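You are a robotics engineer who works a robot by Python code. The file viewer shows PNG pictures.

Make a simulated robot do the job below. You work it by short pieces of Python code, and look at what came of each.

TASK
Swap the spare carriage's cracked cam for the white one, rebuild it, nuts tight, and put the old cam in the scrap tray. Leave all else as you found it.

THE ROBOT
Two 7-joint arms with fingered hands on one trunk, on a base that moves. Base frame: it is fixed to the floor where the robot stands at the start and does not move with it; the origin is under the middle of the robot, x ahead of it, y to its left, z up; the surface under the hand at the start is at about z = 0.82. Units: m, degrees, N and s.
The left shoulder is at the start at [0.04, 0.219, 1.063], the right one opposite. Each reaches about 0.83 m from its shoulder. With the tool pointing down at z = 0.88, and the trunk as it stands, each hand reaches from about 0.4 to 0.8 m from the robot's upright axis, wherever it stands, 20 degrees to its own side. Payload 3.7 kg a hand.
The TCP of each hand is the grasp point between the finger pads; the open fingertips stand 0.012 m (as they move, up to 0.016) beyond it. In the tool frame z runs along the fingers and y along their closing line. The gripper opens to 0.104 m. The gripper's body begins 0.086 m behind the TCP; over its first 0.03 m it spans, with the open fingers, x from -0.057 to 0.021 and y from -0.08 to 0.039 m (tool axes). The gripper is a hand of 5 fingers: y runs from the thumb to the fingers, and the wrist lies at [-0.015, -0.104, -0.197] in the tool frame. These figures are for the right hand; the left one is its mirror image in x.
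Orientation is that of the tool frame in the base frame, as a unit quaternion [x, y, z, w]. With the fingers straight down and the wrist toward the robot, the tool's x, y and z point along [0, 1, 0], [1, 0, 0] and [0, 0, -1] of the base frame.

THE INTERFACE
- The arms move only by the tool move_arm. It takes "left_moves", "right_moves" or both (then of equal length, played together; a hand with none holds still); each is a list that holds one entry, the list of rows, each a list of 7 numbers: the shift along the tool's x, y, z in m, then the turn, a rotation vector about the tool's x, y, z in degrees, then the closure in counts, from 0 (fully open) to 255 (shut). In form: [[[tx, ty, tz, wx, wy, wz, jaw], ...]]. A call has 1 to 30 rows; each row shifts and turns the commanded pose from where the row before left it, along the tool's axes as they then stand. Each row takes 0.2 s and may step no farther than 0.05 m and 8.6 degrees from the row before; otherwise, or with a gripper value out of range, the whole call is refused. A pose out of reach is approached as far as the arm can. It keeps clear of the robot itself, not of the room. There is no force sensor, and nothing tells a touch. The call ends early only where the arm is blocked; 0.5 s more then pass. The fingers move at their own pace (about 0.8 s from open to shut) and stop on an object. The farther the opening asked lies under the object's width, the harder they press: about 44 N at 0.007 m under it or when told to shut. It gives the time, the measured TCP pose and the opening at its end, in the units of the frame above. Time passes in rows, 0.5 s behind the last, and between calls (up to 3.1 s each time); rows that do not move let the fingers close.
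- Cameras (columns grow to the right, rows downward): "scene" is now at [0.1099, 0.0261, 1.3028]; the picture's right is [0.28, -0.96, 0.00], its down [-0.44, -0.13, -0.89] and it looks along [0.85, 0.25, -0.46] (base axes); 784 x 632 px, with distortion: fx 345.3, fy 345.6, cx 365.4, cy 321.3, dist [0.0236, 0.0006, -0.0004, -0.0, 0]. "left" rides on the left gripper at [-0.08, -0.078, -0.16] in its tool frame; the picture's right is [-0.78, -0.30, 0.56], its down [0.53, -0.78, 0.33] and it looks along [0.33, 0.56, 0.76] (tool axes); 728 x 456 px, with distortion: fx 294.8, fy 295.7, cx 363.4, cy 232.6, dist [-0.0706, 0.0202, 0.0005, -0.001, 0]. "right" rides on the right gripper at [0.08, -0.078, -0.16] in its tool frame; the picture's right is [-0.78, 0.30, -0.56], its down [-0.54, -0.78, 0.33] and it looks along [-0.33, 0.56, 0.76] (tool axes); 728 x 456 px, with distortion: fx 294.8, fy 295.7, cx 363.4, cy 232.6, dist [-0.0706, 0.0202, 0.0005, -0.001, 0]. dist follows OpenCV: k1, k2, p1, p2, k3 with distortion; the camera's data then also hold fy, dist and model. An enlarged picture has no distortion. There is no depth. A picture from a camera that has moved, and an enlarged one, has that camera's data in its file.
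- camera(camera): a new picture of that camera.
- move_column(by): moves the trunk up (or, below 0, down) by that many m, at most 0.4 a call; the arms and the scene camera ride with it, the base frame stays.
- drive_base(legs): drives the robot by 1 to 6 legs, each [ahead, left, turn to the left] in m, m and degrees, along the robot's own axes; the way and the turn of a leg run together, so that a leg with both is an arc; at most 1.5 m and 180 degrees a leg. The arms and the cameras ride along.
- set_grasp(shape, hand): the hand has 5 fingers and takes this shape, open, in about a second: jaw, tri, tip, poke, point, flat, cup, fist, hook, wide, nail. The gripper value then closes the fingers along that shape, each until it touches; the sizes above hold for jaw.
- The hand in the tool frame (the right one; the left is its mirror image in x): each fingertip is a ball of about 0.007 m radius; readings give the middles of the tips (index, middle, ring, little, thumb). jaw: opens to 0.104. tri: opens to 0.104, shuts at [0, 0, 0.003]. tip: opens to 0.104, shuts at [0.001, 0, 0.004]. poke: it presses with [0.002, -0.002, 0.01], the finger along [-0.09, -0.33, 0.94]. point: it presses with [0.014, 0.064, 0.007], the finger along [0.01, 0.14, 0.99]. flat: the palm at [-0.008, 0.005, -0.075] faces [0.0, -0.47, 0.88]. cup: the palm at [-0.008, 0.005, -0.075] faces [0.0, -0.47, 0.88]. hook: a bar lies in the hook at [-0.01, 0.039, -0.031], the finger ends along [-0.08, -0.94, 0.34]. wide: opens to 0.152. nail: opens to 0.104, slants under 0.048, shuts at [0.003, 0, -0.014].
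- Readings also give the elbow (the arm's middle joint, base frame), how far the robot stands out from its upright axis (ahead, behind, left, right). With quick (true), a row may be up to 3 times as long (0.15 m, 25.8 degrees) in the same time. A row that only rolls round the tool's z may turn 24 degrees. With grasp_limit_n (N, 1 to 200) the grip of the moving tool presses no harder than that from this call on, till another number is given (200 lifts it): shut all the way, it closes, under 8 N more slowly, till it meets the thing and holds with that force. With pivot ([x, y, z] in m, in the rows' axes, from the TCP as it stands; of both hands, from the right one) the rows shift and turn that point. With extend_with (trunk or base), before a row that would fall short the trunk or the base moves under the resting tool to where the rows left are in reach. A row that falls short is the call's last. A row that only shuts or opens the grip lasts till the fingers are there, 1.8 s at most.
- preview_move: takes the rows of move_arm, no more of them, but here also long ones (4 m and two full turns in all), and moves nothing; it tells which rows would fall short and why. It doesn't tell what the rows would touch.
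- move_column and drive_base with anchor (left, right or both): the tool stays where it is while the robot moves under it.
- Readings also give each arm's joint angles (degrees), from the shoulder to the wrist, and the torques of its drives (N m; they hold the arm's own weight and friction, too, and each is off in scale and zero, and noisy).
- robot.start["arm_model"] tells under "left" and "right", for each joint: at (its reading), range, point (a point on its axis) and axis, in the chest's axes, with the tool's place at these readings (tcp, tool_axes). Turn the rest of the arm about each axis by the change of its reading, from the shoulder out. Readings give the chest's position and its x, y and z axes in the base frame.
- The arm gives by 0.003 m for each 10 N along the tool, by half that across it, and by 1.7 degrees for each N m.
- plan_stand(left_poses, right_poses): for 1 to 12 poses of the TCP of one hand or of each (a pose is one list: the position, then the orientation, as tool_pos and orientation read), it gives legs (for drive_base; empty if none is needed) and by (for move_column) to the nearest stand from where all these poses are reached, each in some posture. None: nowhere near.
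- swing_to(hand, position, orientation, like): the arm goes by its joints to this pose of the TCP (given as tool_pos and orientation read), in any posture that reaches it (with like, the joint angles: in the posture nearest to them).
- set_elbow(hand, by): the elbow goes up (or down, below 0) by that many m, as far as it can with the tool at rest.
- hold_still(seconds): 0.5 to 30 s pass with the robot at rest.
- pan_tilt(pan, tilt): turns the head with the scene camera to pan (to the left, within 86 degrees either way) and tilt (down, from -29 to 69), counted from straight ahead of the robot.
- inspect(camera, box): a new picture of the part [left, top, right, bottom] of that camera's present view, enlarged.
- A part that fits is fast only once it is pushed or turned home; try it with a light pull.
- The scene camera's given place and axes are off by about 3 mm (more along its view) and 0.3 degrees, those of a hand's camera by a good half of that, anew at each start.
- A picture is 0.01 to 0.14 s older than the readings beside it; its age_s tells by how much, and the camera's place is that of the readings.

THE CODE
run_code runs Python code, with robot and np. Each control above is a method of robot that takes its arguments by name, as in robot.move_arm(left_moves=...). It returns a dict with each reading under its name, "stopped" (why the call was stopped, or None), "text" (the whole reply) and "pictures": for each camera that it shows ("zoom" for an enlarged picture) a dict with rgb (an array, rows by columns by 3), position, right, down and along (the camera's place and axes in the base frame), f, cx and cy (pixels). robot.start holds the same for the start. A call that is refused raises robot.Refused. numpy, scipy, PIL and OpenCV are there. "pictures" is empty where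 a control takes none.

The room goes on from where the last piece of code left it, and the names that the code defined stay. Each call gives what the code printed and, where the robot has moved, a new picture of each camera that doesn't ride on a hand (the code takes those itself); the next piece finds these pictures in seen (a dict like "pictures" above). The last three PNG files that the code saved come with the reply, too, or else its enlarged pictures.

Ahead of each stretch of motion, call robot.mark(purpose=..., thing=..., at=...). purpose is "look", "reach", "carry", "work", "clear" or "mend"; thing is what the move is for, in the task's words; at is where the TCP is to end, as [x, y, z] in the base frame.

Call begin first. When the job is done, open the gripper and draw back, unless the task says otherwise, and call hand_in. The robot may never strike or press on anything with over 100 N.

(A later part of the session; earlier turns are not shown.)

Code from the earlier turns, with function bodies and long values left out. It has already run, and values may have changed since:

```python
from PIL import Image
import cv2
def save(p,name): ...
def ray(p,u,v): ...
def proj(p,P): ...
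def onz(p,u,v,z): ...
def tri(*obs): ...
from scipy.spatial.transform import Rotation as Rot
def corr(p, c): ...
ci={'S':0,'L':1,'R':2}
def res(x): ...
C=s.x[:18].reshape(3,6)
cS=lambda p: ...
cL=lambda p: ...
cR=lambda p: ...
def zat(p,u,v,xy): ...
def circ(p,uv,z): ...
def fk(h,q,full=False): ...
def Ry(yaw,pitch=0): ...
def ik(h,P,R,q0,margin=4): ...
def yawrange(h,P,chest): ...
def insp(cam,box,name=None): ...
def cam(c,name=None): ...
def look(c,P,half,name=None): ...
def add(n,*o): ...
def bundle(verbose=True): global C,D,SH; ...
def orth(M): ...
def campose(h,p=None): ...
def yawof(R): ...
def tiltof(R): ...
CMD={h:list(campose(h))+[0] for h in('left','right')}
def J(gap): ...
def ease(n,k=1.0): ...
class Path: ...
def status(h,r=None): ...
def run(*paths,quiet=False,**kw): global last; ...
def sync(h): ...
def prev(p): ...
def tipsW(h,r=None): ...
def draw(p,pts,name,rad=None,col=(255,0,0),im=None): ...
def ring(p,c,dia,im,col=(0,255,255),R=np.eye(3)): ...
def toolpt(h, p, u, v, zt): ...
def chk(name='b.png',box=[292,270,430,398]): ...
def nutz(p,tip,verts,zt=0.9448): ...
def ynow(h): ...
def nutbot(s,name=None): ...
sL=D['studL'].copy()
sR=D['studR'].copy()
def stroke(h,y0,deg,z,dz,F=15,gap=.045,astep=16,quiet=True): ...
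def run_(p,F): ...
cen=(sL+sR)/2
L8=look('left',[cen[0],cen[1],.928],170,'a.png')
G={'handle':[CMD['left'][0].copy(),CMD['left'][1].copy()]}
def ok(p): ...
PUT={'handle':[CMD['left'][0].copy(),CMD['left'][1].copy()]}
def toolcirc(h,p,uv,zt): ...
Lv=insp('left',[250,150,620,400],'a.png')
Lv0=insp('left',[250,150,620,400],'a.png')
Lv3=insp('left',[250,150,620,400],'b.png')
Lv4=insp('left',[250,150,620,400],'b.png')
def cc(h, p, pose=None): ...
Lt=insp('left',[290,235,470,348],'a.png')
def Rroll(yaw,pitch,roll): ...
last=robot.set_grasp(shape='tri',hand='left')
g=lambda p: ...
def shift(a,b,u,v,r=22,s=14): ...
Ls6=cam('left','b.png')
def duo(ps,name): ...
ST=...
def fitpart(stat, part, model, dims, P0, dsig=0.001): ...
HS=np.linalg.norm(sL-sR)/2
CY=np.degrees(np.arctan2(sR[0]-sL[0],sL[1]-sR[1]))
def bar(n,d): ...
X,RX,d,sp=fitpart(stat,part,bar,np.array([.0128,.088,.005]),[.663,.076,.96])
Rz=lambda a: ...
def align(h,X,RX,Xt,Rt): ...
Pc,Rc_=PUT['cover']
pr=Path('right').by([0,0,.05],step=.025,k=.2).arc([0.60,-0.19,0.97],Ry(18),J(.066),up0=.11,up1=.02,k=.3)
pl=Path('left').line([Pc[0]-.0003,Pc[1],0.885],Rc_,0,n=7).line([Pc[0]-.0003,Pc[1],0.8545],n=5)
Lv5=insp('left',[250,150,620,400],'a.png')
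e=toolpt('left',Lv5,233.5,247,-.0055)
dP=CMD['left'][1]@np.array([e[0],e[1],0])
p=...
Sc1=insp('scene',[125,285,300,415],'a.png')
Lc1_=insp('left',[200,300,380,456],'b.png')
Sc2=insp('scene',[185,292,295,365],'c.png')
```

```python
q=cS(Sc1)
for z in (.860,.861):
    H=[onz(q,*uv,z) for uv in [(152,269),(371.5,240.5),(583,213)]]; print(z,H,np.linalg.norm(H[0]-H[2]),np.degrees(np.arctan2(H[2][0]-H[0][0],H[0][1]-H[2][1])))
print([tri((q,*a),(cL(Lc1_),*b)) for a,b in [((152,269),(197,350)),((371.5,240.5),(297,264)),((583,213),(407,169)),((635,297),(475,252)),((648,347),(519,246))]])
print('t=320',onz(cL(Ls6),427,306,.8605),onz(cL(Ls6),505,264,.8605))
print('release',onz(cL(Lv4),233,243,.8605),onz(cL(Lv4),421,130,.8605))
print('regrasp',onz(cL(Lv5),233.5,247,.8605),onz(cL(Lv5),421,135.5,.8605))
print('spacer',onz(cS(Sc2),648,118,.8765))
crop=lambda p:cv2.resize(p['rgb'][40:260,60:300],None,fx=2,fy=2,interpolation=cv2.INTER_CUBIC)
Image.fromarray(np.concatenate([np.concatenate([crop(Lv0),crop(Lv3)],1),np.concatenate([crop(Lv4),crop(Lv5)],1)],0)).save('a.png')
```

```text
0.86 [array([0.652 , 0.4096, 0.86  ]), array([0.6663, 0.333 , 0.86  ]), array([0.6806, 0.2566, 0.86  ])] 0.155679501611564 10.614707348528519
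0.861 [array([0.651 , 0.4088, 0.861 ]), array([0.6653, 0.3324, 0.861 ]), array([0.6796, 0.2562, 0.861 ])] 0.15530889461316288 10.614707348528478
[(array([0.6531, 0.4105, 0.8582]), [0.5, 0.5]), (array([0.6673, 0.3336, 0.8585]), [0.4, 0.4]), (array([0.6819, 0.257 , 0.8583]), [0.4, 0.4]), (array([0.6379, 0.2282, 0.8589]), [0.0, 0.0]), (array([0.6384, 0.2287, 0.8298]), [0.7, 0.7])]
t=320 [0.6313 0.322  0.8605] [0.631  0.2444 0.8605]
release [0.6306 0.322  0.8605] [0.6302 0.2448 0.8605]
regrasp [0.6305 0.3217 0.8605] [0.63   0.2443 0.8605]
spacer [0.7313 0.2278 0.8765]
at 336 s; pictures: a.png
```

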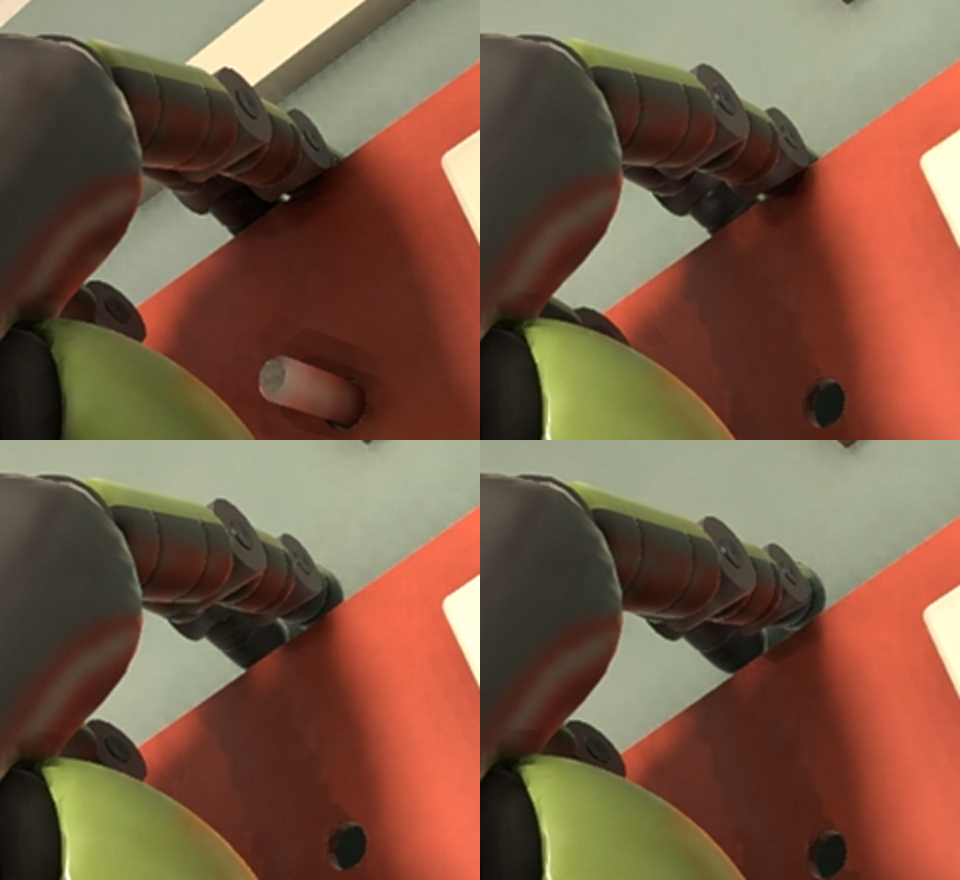

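```python
def toolx(h,p,u,v,xt):
    P,R=campose(h,p); o,d=ray(corr(p,C[ci[h[0].upper()]]),u,v); o=R.T@(o-P); d=R.T@d
    return np.round((o+d*(xt-o[0])/d[0])*1000,1)
print('cover grip: idx DIP',toolx('left',Lv0,212,106,-.0165),'PIP',toolx('left',Lv0,183,91,-.018),'thumb IP',toolx('left',Lv0,284,381,-.008),'ring PIP',toolx('left',Lv0,116,191,.019))
print('handle grip: idx DIP',toolx('left',L8,363,124,-.0165),'PIP',toolx('left',L8,319,75,-.018),'thumb IP',toolx('left',L8,388,285,-.008))
print(toolx('left',Lt,377,398,-.008))
```

```text
cover grip: idx DIP [-16.5  50.3 -17. ] PIP [-18.   44.1 -39.8] thumb IP [ -8.  -53.4 -19. ] ring PIP [ 19.   22.4 -42.2]
handle grip: idx DIP [-16.5  23.8 -12.3] PIP [-18.   32.8 -33.5] thumb IP [ -8. -27. -16.]
[ -8.  -37.2 -19.1]
at 336 s; pictures: none, as the robot has not moved
```

```python
cv2c=np.array([0.667,0.3335])
robot.mark(purpose='mend',thing='red cover',at=[0.667,0.3335,0.8495])
run(ok(Path('left').arc([*cv2c,0.882],Ry(10.6),0,up0=.03,up1=.13,k=.4).wait(1)))
Lv7=insp('left',[250,150,620,400],'a.png')
```

```text
["left joints allow a turn about the tool's z of: [200.0, -140.0]"]
left t 338.9 pos [0.6663 0.332  0.8822] yaw 10.5 err mm [-0.7 -1.5  0.2] deg [-0.04  0.35 -0.07] read-cam [ 0.5  1.1 -0.5] gap 0.0963
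   tips [[-8.5, 58.5, 2.8], [8.5, 59.2, 4.4], [-0.1, -60.3, 2.4]] q [113.9, 55.4, -117.1, 110.4, 64.6, -64.3, 73.0] tq [13.34, -3.27, 5.59, -2.16, -0.51, 0.16, -0.03] elbow [0.3641, 0.5393, 1.1332]
at 339 s; pictures: scene, a.png
```

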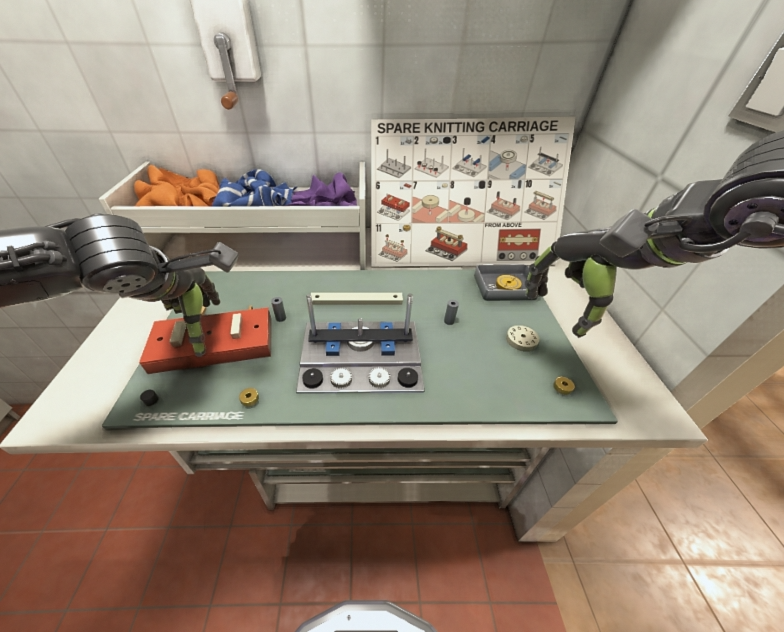

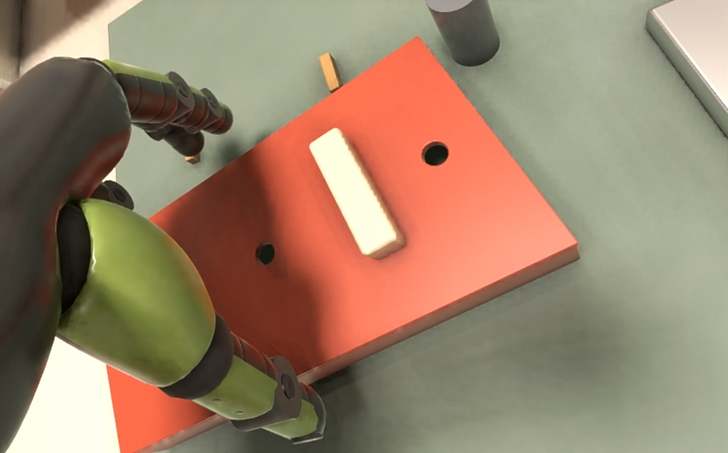

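```python
def covpose(im,hc,hr,br,fr,zs):
    for zt in zs:
        a,b,c,d=[toolpt('left',im,*uv,zt)*1000 for uv in (hc,hr,br,fr)]
        print('zt %.4f'%zt,'centre',a[:2].round(1),'hole',b[:2].round(1),'spacing %.1f width %.1f'%(np.linalg.norm(a-b),np.linalg.norm(c-d)),'corners',c[:2].round(1),d[:2].round(1))
covpose(Lv7,(265,253),(435,153.5),(418,37),(579,243),(.021,.023,.025))
print('first grasp hover'); covpose(Lv,(266,254),(443,156),(426,39),(588,249),(.0225,.0245))
print('failed grasp'); covpose(Lv5,(233.5,247),(421,135.5),(405,7),(583,236),(-.0055,-.0035))
```

```text
zt 0.0210 centre [1.4 1. ] hole [-76.3   1.3] spacing 77.6 width 94.9 corners [-95.5  48.3] [-96.3 -46.5]
zt 0.0230 centre [2.3 1.9] hole [-76.2   2.2] spacing 78.5 width 95.9 corners [-95.7  49.7] [-96.5 -46.2]
zt 0.0250 centre [3.2 2.7] hole [-76.2   3. ] spacing 79.3 width 96.9 corners [-95.8  51.1] [-96.6 -45.8]
first grasp hover
zt 0.0225 centre [1.8 1.1] hole [-78.   -0.5] spacing 79.8 width 95.2 corners [-97.5  46.4] [-97.4 -48.8]
zt 0.0245 centre [2.7 1.9] hole [-78.    0.4] spacing 80.7 width 96.2 corners [-97.7  47.7] [-97.6 -48.5]
failed grasp
zt -0.0055 centre [ 0.7 -2.1] hole [-76.4  -2.5] spacing 77.1 width 94.0 corners [-96.   44.1] [-95.8 -50. ]
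zt -0.0035 centre [ 1.7 -1.1] hole [-76.3  -1.5] spacing 78.0 width 95.3 corners [-96.2  45.6] [-96.  -49.6]
at 339 s; pictures: none, as the robot has not moved
```

```python
R=CMD['left'][1]; Pg=CMD['left'][0]+R@np.array([.0020,.0017,0]); Pg[2]=0.8497
run(Path('left').line([Pg[0],Pg[1],0.872],n=2,k=0).line(Pg,step=.007,k=.3).wait(1))
Lv8=insp('left',[250,150,620,400],'a.png')
run(Path('left').grip(255),grasp_limit_n=20)
Lv9=insp('left',[250,150,620,400],'b.png'); Sy=look('scene',[Pg[0],Pg[1],.86],70,'c.png')
```

```text
["left joints allow a turn about the tool's z of: [200.0, -130.0]"]
left t 342.9 pos [0.6673 0.3348 0.8491] yaw 10.5 err mm [-1.  -1.  -0.6] deg [ 0.05  0.37 -0.1 ] read-cam [2.  0.3 0.7] gap 0.0963
   tips [[-8.5, 58.5, 2.8], [8.5, 59.2, 4.4], [0.5, -59.9, 2.1]] q [109.6, 55.4, -117.9, 109.9, 60.0, -61.6, 75.4] tq [13.23, -2.18, 5.34, -1.51, -0.64, 0.25, -0.03] elbow [0.3673, 0.5388, 1.1217]
["left joints allow a turn about the tool's z of: [200.0, -130.0]"]
left t 344.4 pos [0.6677 0.3348 0.8497] yaw 10.5 err mm [-0.6 -1.  -0. ] deg [ 0.02  0.25 -0.09] read-cam [1.8 0.3 0.4] gap 0.093
   tips [[-9.5, 55.3, 4.1], [9.2, 53.2, 4.1], [0.1, -56.4, 1.9]] q [109.6, 55.4, -117.9, 109.9, 59.8, -61.6, 75.5] tq [13.57, -2.21, 4.92, -1.29, -0.42, 0.13, -0.06] elbow [0.3673, 0.5388, 1.1217]
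at 344 s; pictures: scene, a.png, b.png, c.png
```

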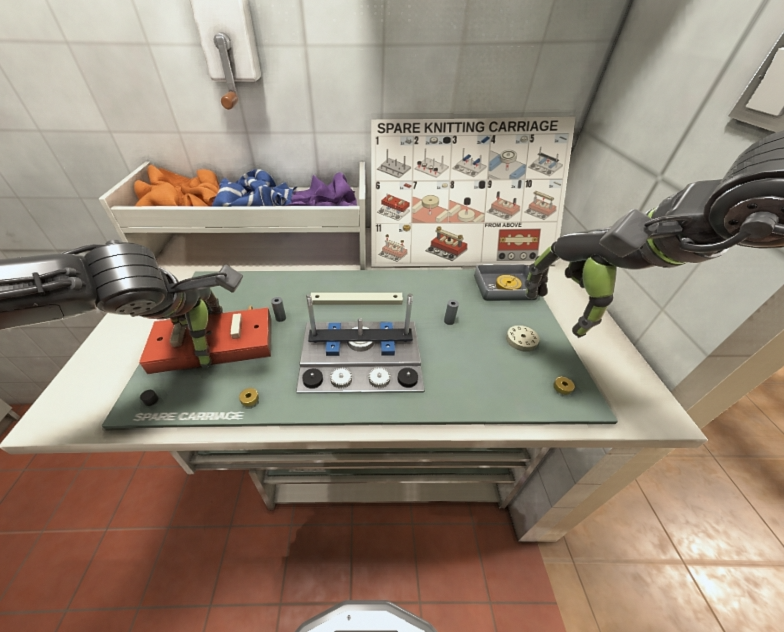

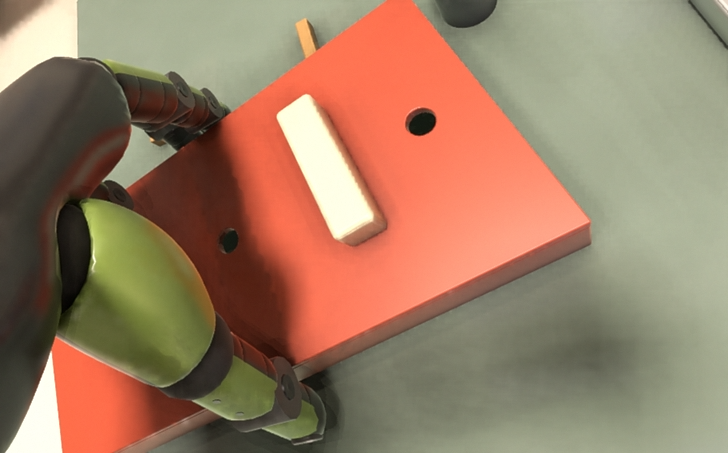

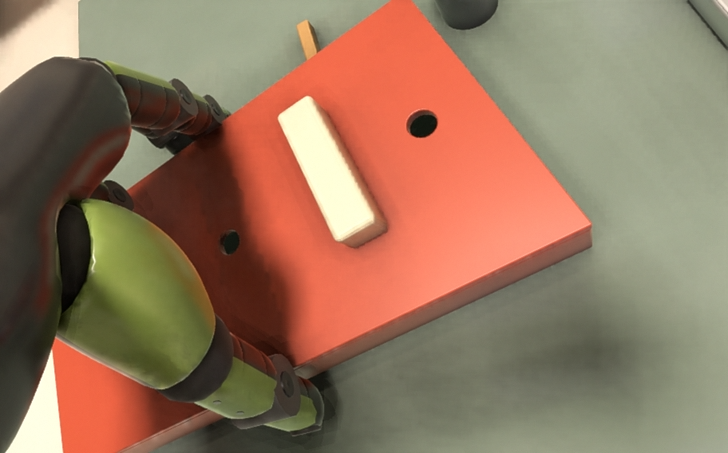

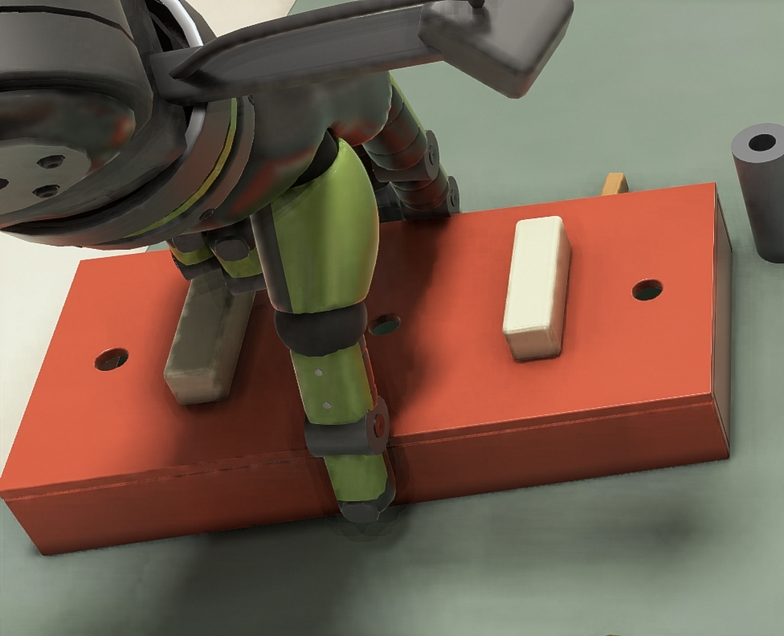

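```python
run(Path('left').wait(2).by([0,0,.006],step=.002,k=0))
Lv10=insp('left',[250,150,620,400],'b.png'); Sy=look('scene',[Pg[0],Pg[1],.86],70,'c.png')
print(shift(Lv9,Lv10,423,124),shift(Lv9,Lv10,230,243),shift(Lv9,Lv10,580,230))
```

```text
["left joints allow a turn about the tool's z of: [200.0, -130.0]"]
left t 345.8 pos [0.6675 0.3343 0.8542] yaw 10.4 err mm [-0.8 -1.5 -1.5] deg [ 0.02  0.22 -0.2 ] read-cam [0.5 1.5 1. ] gap 0.0918
   tips [[-8.4, 53.4, 3.4], [9.2, 53.2, 4.1], [-0.7, -54.4, 3.3]] q [110.2, 55.6, -117.5, 110.0, 60.7, -62.1, 74.8] tq [14.9, -3.18, 6.1, -1.91, -0.64, 0.22, -0.06] elbow [0.3678, 0.5415, 1.1222]
(-0.03, 0.24, 0.99) (-0.67, -3.61, 0.95) (-4.45, -0.02, 0.99)
at 346 s; pictures: scene, b.png, c.png
```

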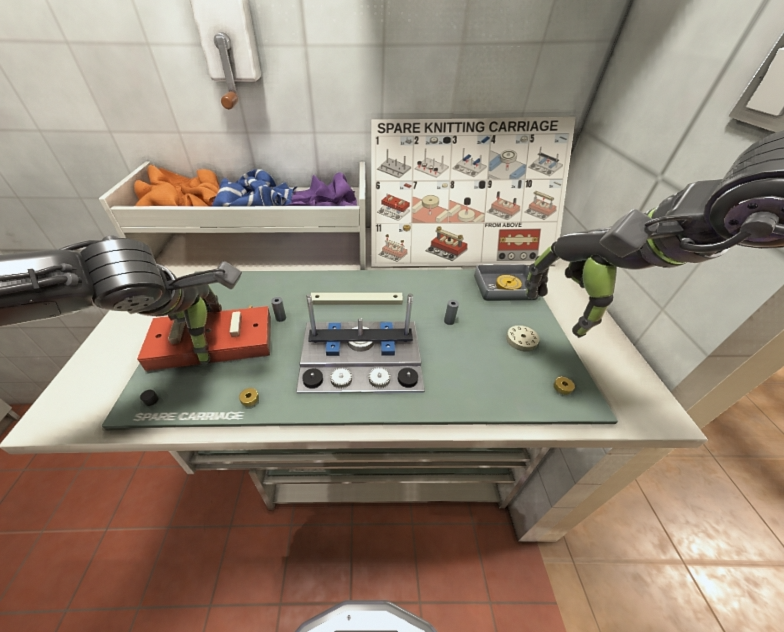

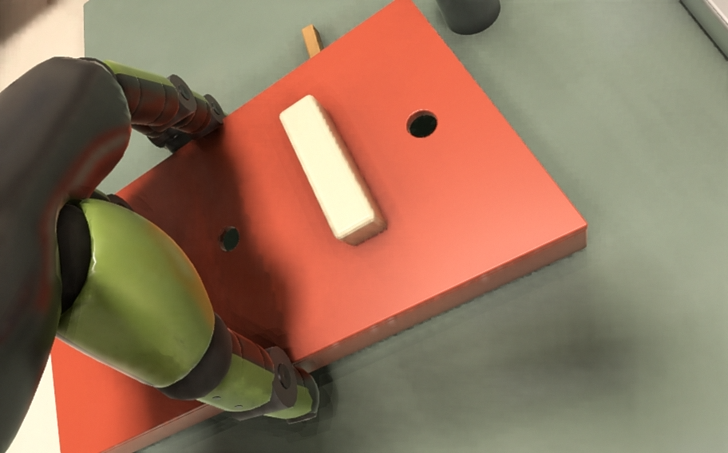

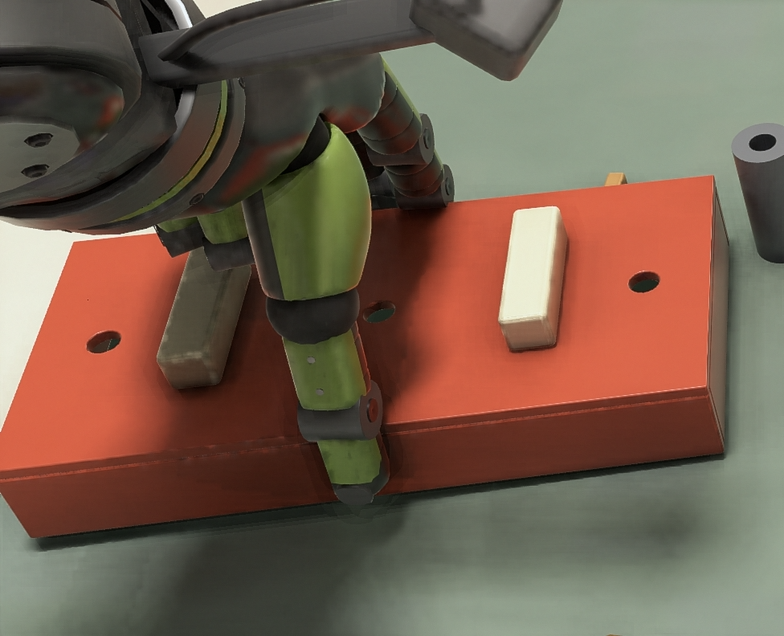

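```python
robot.mark(purpose='carry',thing='red cover',at=[float(cen[0]),float(cen[1]),0.861])
run(Path('left').by([0,0,.06],step=.010,k=.6))
Lv11=insp('left',[250,150,620,400],'b.png')
print(shift(Lv10,Lv11,423,124),shift(Lv10,Lv11,355,236,14),shift(Lv10,Lv11,575,228,10))
```

```text
["left joints allow a turn about the tool's z of: [180.0, -140.0]"]
left t 347.9 pos [0.666  0.334  0.9155] yaw 10.5 err mm [-2.3 -1.8 -0.2] deg [ 0.04  0.33 -0.08] read-cam [0.  2.7 0.9] gap 0.0918
   tips [[-9.5, 54.8, 3.9], [9.2, 53.2, 4.1], [-1.4, -53.9, 3.2]] q [117.6, 55.7, -115.2, 109.4, 69.5, -67.1, 69.1] tq [14.45, -3.6, 6.09, -2.61, -0.68, 0.34, -0.09] elbow [0.3597, 0.5429, 1.1424]
(-0.33, -1.25, 0.98) (2.09, -1.95, 0.99) (-0.51, -2.83, 0.99)
at 348 s; pictures: scene, b.png
```

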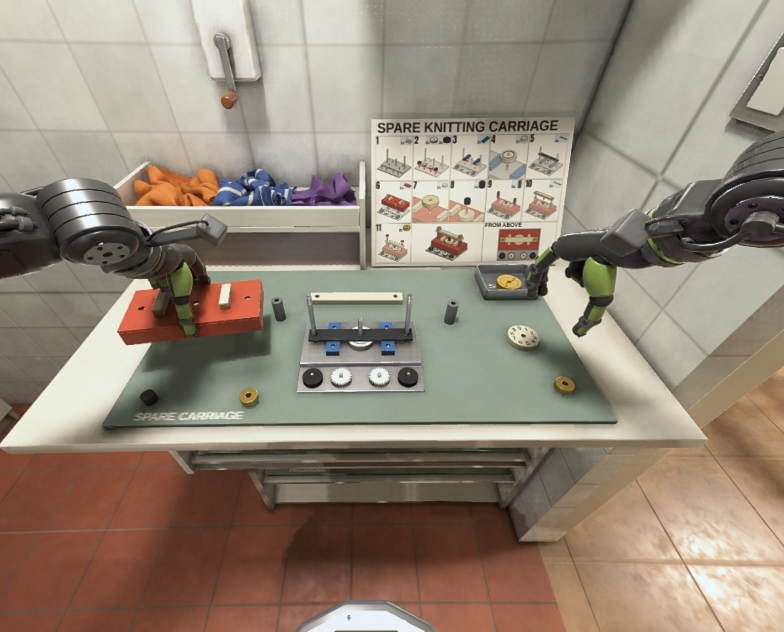

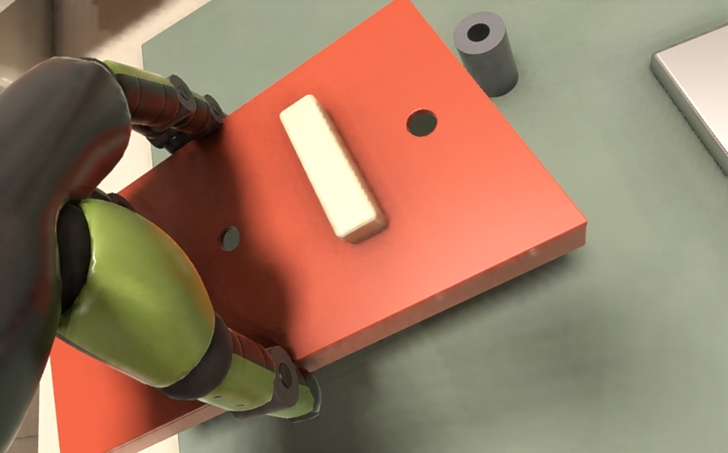

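```python
p=Path('left'); P0=p.end[0]; P3=np.array([cen[0],cen[1]+.0005,0.978]); A=P0+[0,0,.13]; B=P3+[0,.16,.0]
p._go(lambda x:(1-x)**3*P0+3*(1-x)**2*x*A+3*(1-x)*x*x*B+x**3*P3,Ry(0.3),None,.03,8,1.0)
print([np.round(x[0],3).tolist() for x in p.p])
assert all(x[0][2]>.975 for x in p.p if x[0][1]<.275)
run(ok(p))
Lv6=insp('left',[250,130,640,400],'a.png'); Sv6=insp('scene',[278,240,442,365],'b.png'); Rv6=insp('right',[60,0,330,190],'c.png')
```

```text
[[0.668, 0.336, 0.916], [0.668, 0.336, 0.918], [0.668, 0.336, 0.926], [0.668, 0.334, 0.939], [0.668, 0.331, 0.956], [0.668, 0.322, 0.976], [0.667, 0.302, 0.99], [0.666, 0.276, 0.995], [0.665, 0.247, 0.995], [0.664, 0.218, 0.991], [0.664, 0.19, 0.987], [0.663, 0.163, 0.984], [0.663, 0.139, 0.981], [0.663, 0.117, 0.979], [0.663, 0.1, 0.978], [0.663, 0.087, 0.978], [0.663, 0.079, 0.978], [0.663, 0.076, 0.978]]
["left joints allow a turn about the tool's z of: [140.0, -100.0]"]
left t 352.4 pos [0.6597 0.0749 0.9804] yaw 0.4 err mm [-3.2 -1.4  2.4] deg [-0.15  0.15  0.07] read-cam [ 3.   1.4 -1.4] gap 0.0918
   tips [[-9.4, 52.7, 4.0], [9.2, 53.2, 4.1], [0.1, -53.5, 3.4]] q [119.3, 17.5, -105.3, 96.1, 80.4, -73.6, 81.4] tq [17.25, 1.21, 5.49, -3.6, -0.81, 0.15, -0.02] elbow [0.454, 0.3661, 1.2073]
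at 352 s; pictures: scene, a.png, b.png, c.png
```

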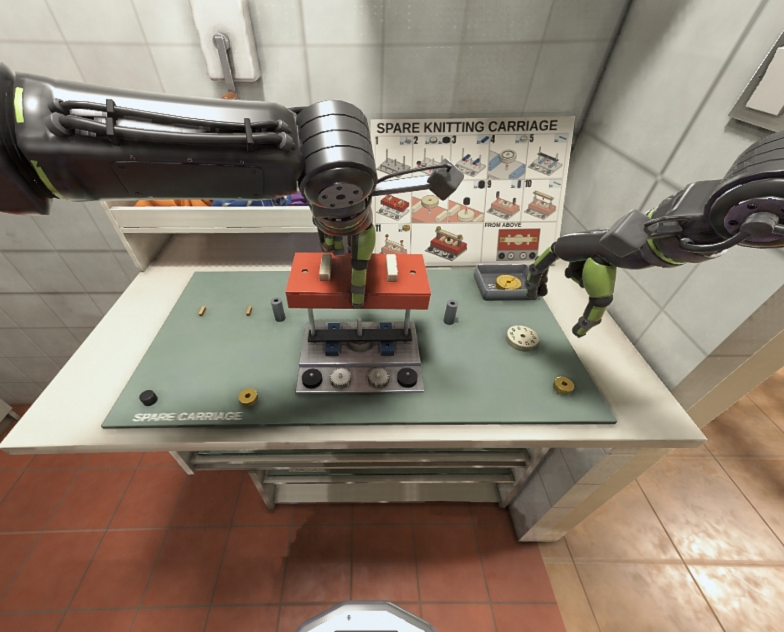

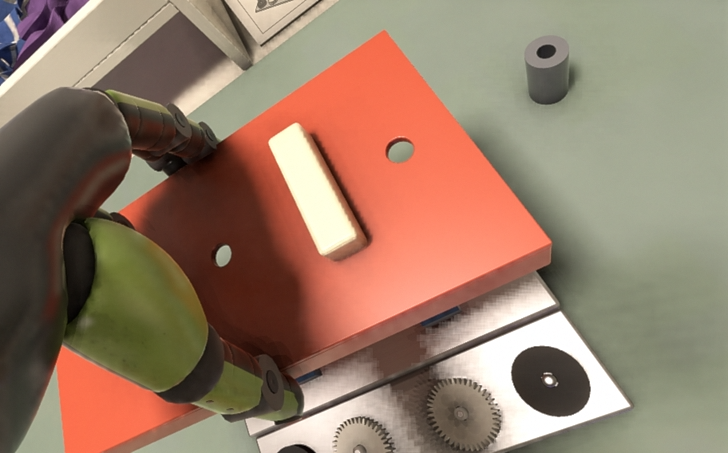

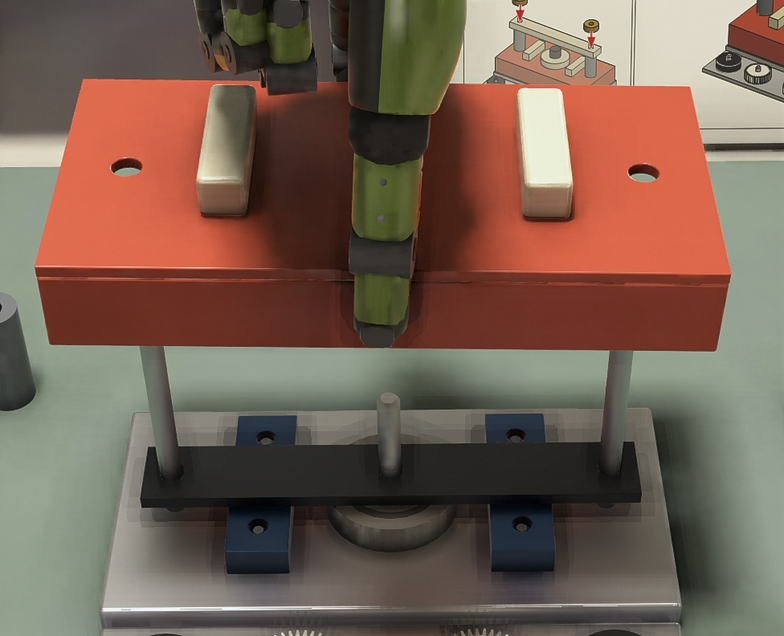

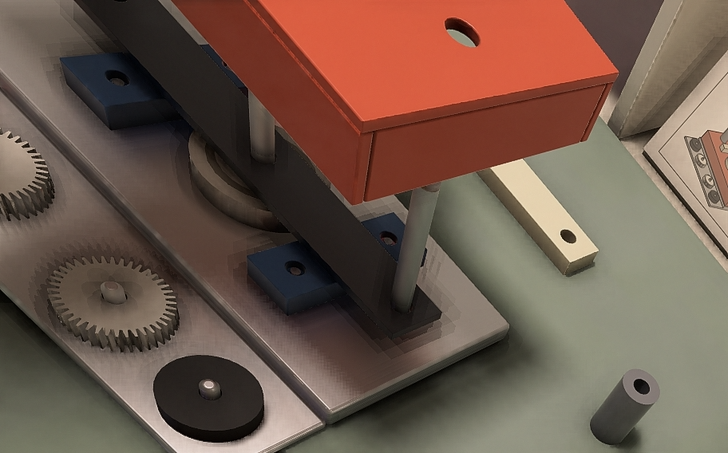

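```python
for k in ('bLb','bLf'): ST[k]=(sp[k],.0004)
ST['spn']=(sp['spn'],[.0001,.0001,.0003]); ST['thrL']=(sp['thrL'],[.0001,.0001,.0003]); ST['thrR']=(sp['thrR'],[.0001,.0001,.0003])
ST['bRb']=(np.array([.685,.030,.8518]),.002); ST['bRf']=(np.array([.641,.030,.8518]),.002)
stat=[('studR','R',Rv6,434,147.5),('spn','R',Rv6,259,81),('pinD','R',Rv6,209,385),('bRf','R',Rv6,295,271),('bRb','R',Rv6,388,239),
 ('spn','S',Sv6,389,398),('bLf','S',Sv6,258,528),('bRf','S',Sv6,521,526),('bLb','S',Sv6,266,439),('bRb','S',Sv6,516,437),
 ('pinD','L',Lv6,549,379.5),('pinC','L',Lv6,461,413)]
part=[('hL','S',Sv6,126.5,166.5),('hR','S',Sv6,643.5,173),('hR','L',Lv6,400,150),('hR','R',Rv6,462,32),('hC','L',Lv6,222,255.5),('BL','S',Sv6,82,79),('BR','S',Sv6,690,87),('BR','L',Lv6,386,31),('BR','R',Rv6,619,73),
 ('FL','S',Sv6,35,267),('FR','S',Sv6,730,274),('FR','L',Lv6,551,241),('FR','R',Rv6,359,123),('FRb','S',Sv6,718,351),('FRb','R',Rv6,352,204),('BRb','R',Rv6,588,141),('FLb','S',Sv6,49,345)]
X,RX,d,sp2=fitpart(stat,part,bar,np.array([.048,.098,.030]),[.663,.076,.987])
print('holes',(X+RX@[0,HS,-.003]-sL)*1000,(X+RX@[0,-HS,-.003]-sR)*1000)
```

```text
chi2 55.6 dof 55 max 2.7 pos [0.6626 0.0752 0.9879] +- [0.35 0.23 0.38] rot deg [ 1.08 -0.48 -0.05] +- [0.14 0.22 0.13] dims [0.048  0.0981 0.0289]
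holes [ 0.4411 -0.5973 41.86  ] [-0.8676 -0.574  38.9442]
at 352 s; pictures: none, as the robot has not moved
```

```python
Pn,Rn_=align('left',X,RX,[cen[0],cen[1],0.965],Rz(CY)); print(Pn)
run(Path('left').line(Pn,Rn_,n=4,k=.4).by([0,0,-.012],step=.006,k=0).by([0,0,-.015],step=.003,k=0))
Lv12=insp('left',[250,130,640,400],'a.png'); Sv7=insp('scene',[278,240,442,365],'b.png')
```

```text
[0.663  0.0768 0.9551]
["left joints allow a turn about the tool's z of: [150.0, -110.0]"]
left t 354.9 pos [0.6622 0.0758 0.9279] yaw 0.6 err mm [-0.8 -1.  -0.2] deg [-0.13  0.15 -0.14] read-cam [ 0.1  0.9 -0.4] gap 0.0917
   tips [[-9.4, 52.7, 4.0], [9.2, 53.2, 4.1], [0.1, -53.5, 3.4]] q [114.7, 17.8, -108.6, 98.8, 74.8, -69.7, 86.8] tq [17.13, 0.32, 5.5, -3.26, -0.82, 0.17, -0.02] elbow [0.4641, 0.3664, 1.1855]
at 355 s; pictures: scene, a.png, b.png
```

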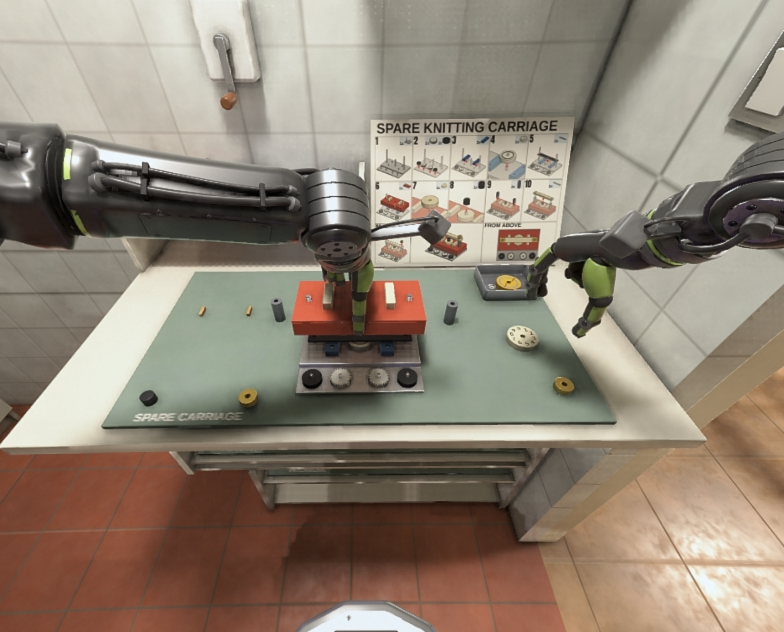

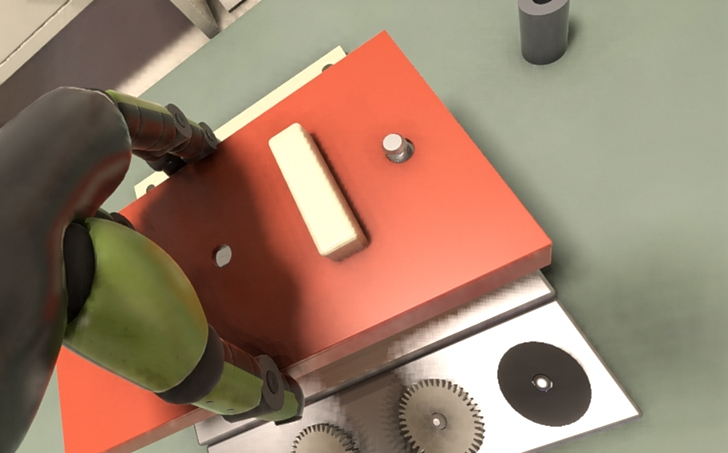

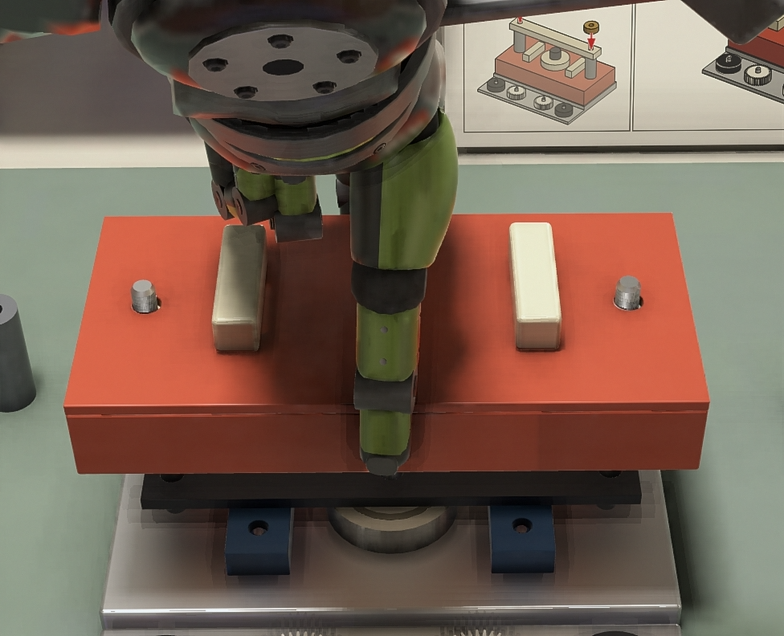

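```python
P=CMD['left'][0]
run(Path('left').line([P[0],P[1]+.0002,0.8598],step=.008,k=.5))
Lv13=insp('left',[250,130,640,400],'a.png'); chk('b.png');
```

```text
STOPPED stopped in row 10 (left hand): the arm was blocked; the commanded pose is now the measured one
t: 357.7
left_tool_pos: [0.6643, 0.0748, 0.9077]
left_orientation: [0.705, 0.709, 0.003, 0.019]
left_finger_gap: 0.0854
left_shape: tri
left_fingertips: [[-0.0077, 0.0534, 0.0036], [0.0091, 0.0517, 0.0042], [0.0266, -0.0043, -0.0649], [0.0362, -0.0068, -0.0716], [0.0006, -0.0523, 0.0022]]
left_joint angles: [112.7, 17.4, -110.2, 100.4, 69.2, -68.5, 90.7]
left_joint torques: [15.26, 0.98, 3.92, -3.44, -0.78, -0.02, -0.04]
left_elbow: [0.4671, 0.3653, 1.1776]
right_tool_pos: [0.6001, -0.1913, 0.9703]
right_orientation: [0.589, 0.808, 0.001, 0.001]
right_finger_gap: 0.0648
right_shape: tri
right_fingertips: [[0.0088, 0.0398, 0.0049], [-0.0074, 0.0386, 0.0043], [-0.0253, -0.0066, -0.0549], [-0.0361, -0.0086, -0.0617], [0.0, -0.0416, 0.0031]]
right_joint angles: [123.5, 68.9, -108.2, 117.7, -93.0, 64.4, -146.7]
right_joint torques: [6.18, -2.16, 9.98, -0.91, -0.37, -0.6, 0.02]
right_elbow: [0.2961, -0.4387, 1.1289]
left joints allow a turn about the tool's z of: [160.0, -120.0]
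trunk travel left (down, up): [-0.301, 0.171]
robot x, y, heading: [0.1419, 0.0719, 0.0]
stands out: [0.596, 0.399, 0.36, 0.58]
chest position: [0.1412, 0.069, 1.063]
chest axes: [[1.0, -0.0015, -0.0001], [0.0015, 1.0, 0.0011], [0.0001, -0.0011, 1.0]]
head pan, tilt: [0.0, 43.1]
stopped in row 10 (left hand): the arm was blocked; the commanded pose is now the measured one
Traceback (most recent call last):
  File "code116", line 2, in <module>
    run(Path('left').line([P[0],P[1]+.0002,0.8598],step=.008,k=.5))
    ~~~^^^^^^^^^^^^^^^^^^^^^^^^^^^^^^^^^^^^^^^^^^^^^^^^^^^^^^^^^^^^
  File "code20", line 74, in run
    print('STOPPED',last['stopped']); print(last['text']); raise RuntimeError('stopped')
                                                           ^^^^^^^^^^^^^^^^^^^^^^^^^^^^^
RuntimeError: stopped
at 358 s; pictures: scene
```

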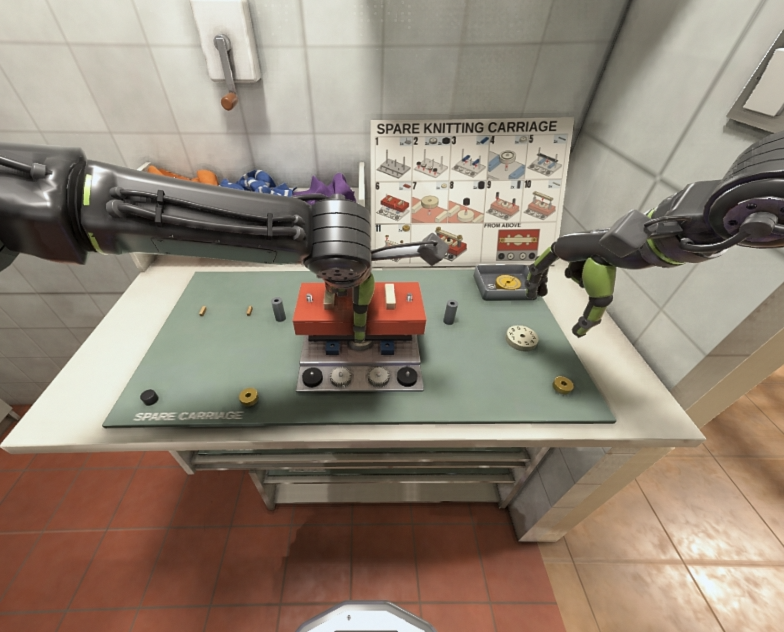

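```python
Lv13=insp('left',[250,130,640,400],'a.png'); Sv8=insp('scene',[278,240,442,365],'b.png'); Rv8=insp('right',[60,0,330,190],'c.png')
print(campose('left'))
```

```text
(array([0.6632, 0.0745, 0.907 ]), array([[-0.0074,  0.9995,  0.0299],
       [ 0.9998,  0.0081, -0.0206],
       [-0.0208,  0.0297, -0.9993]]))
at 358 s; pictures: a.png, b.png, c.png
```

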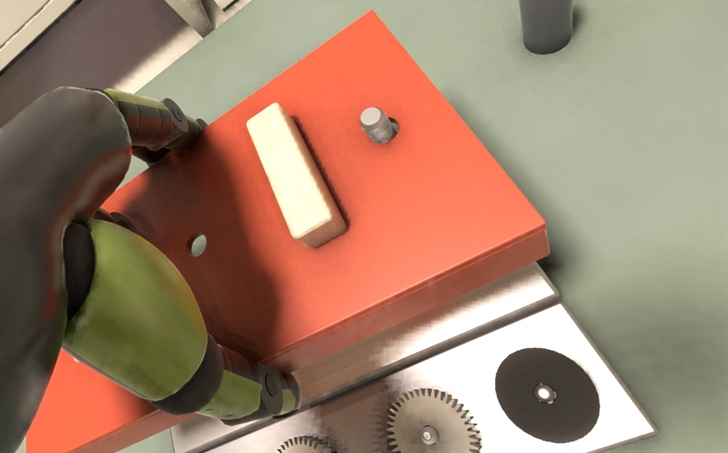

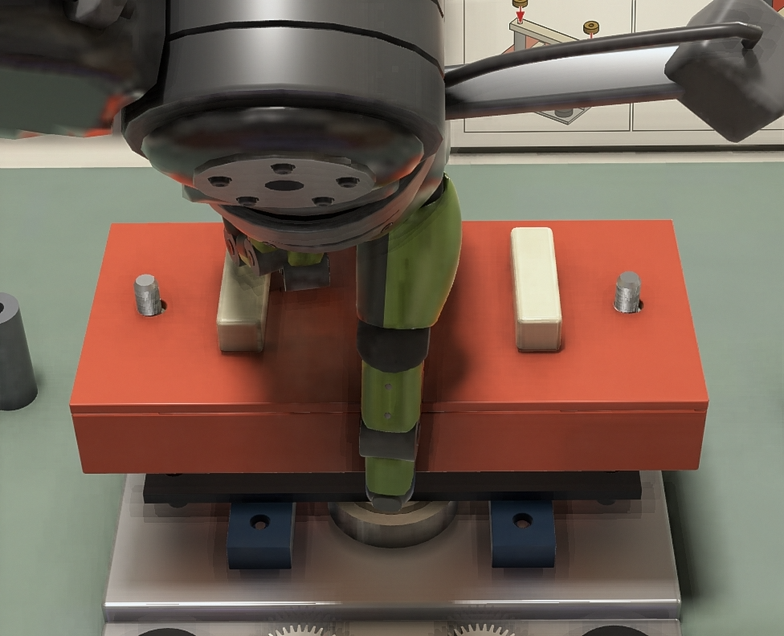

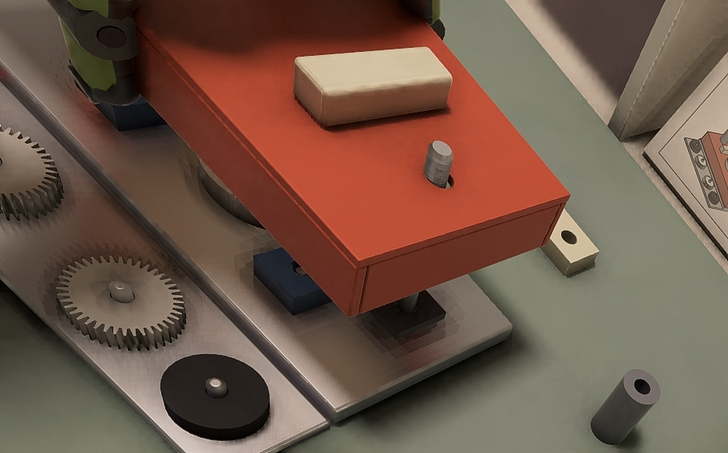

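```python
Ha=look('scene',[sL[0],sL[1],.938],14,'a.png'); Hb=look('scene',[sR[0],sR[1],.938],14,'b.png')
Hc=look('left',[sR[0],sR[1],.938],25); Hd=look('right',[sR[0],sR[1],.938],20)
Image.fromarray(np.concatenate([Hc['rgb'],Hd['rgb']],0)).save('c.png')
```

```text
at 358 s; pictures: a.png, b.png, c.png
```

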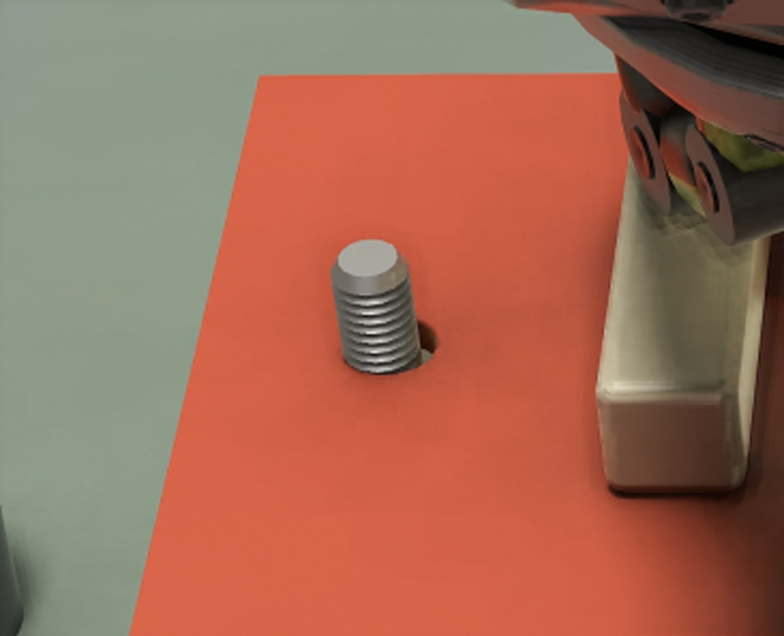

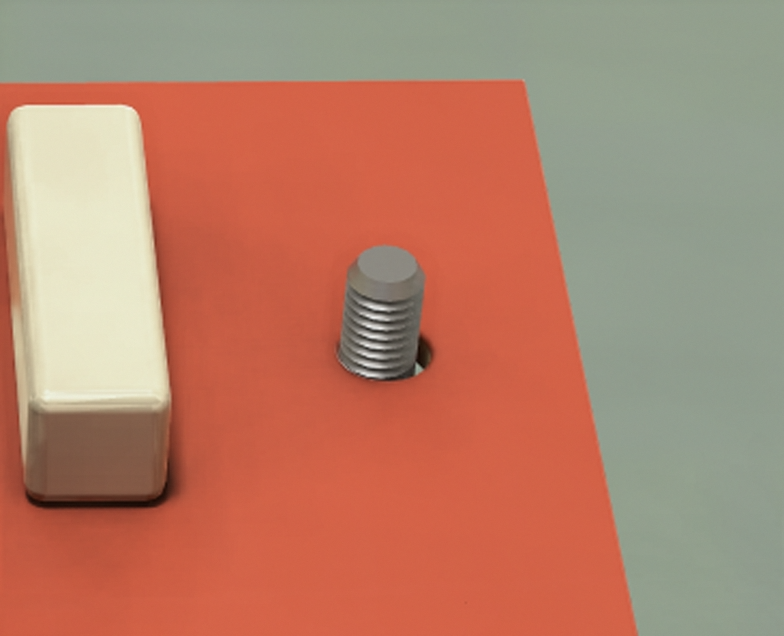

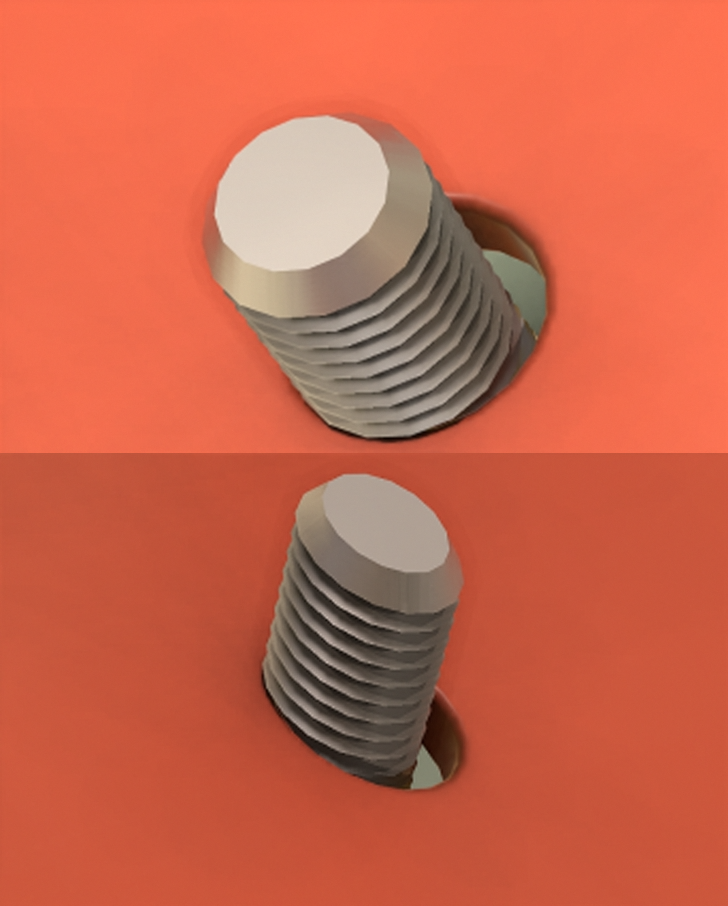

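```python
Pm,Rm=campose('left'); Rr=Rot.from_quat(last['left_orientation']).as_matrix()
CMD['left']=[0.5*(Pm+np.array(last['left_tool_pos'])),orth(Rm+Rr),255]
robot.mark(purpose='mend',thing='red cover',at=[0.6632,0.0757,0.85])
run(Path('left').by([-.0005,.0010,.001],n=2))
def holes(zc=.938):
    a=look('scene',[sL[0],sL[1],zc],14); b=look('scene',[sR[0],sR[1],zc],14); c=look('left',[sR[0],sR[1],zc],25); d=look('right',[sR[0],sR[1],zc],20)
    top=np.concatenate([a['rgb'][170:470,200:564],b['rgb'][170:470,200:564]],1); bot=np.concatenate([cv2.resize(c['rgb'],(364,226),interpolation=cv2.INTER_AREA),cv2.resize(d['rgb'],(364,226),interpolation=cv2.INTER_AREA)],1)
    Image.fromarray(np.concatenate([top,bot],0)).save('a.png')
holes()
```

```text
["left joints allow a turn about the tool's z of: [160.0, -120.0]"]
left t 358.2 pos [0.664  0.0755 0.9076] yaw 0.4 err mm [ 0.7 -0.2 -0.7] deg [0.1  0.12 0.02] read-cam [-0.1 -0.2  0.3] gap 0.0855
   tips [[-9.5, 54.3, 3.3], [9.1, 51.7, 4.2], [-0.2, -52.0, 2.3]] q [112.8, 17.7, -110.1, 100.7, 69.2, -68.6, 90.8] tq [15.7, 1.2, 3.83, -2.85, -0.5, -0.32, -0.16] elbow [0.4689, 0.3655, 1.1758]
at 358 s; pictures: scene, a.png
```

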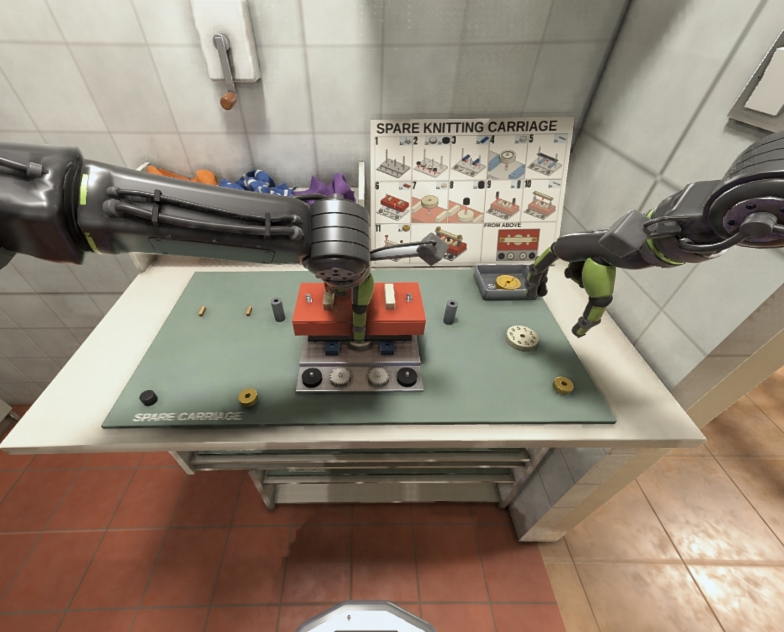

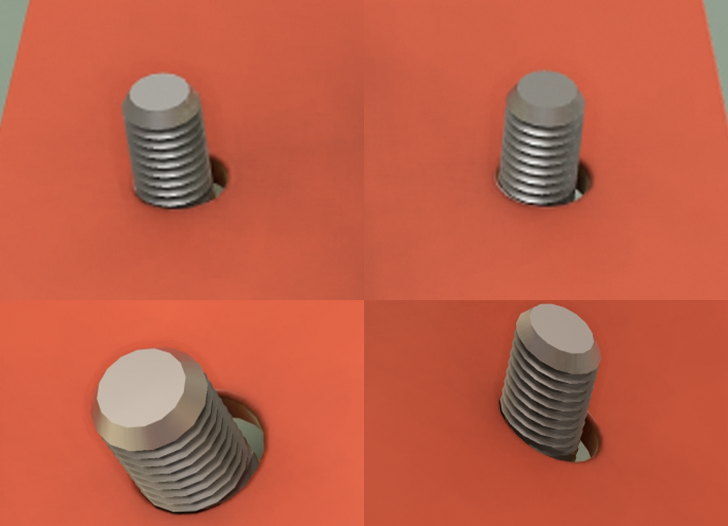

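```python
run(Path('left').by([-.0005,.0008,.003],n=2))
holes()
```

```text
["left joints allow a turn about the tool's z of: [160.0, -120.0]"]
left t 358.9 pos [0.6629 0.0766 0.9091] yaw 0.5 err mm [ 0.2  0.1 -2.3] deg [0.18 0.23 0.13] read-cam [1.9 1.5 0.2] gap 0.0856
   tips [[-9.5, 54.3, 3.3], [9.0, 51.3, 3.7], [0.0, -50.5, 2.4]] q [113.0, 18.0, -110.0, 101.0, 69.6, -68.8, 90.5] tq [17.72, 1.24, 5.11, -3.6, -0.71, -0.52, -0.16] elbow [0.4657, 0.3679, 1.1774]
at 359 s; pictures: scene, a.png
```

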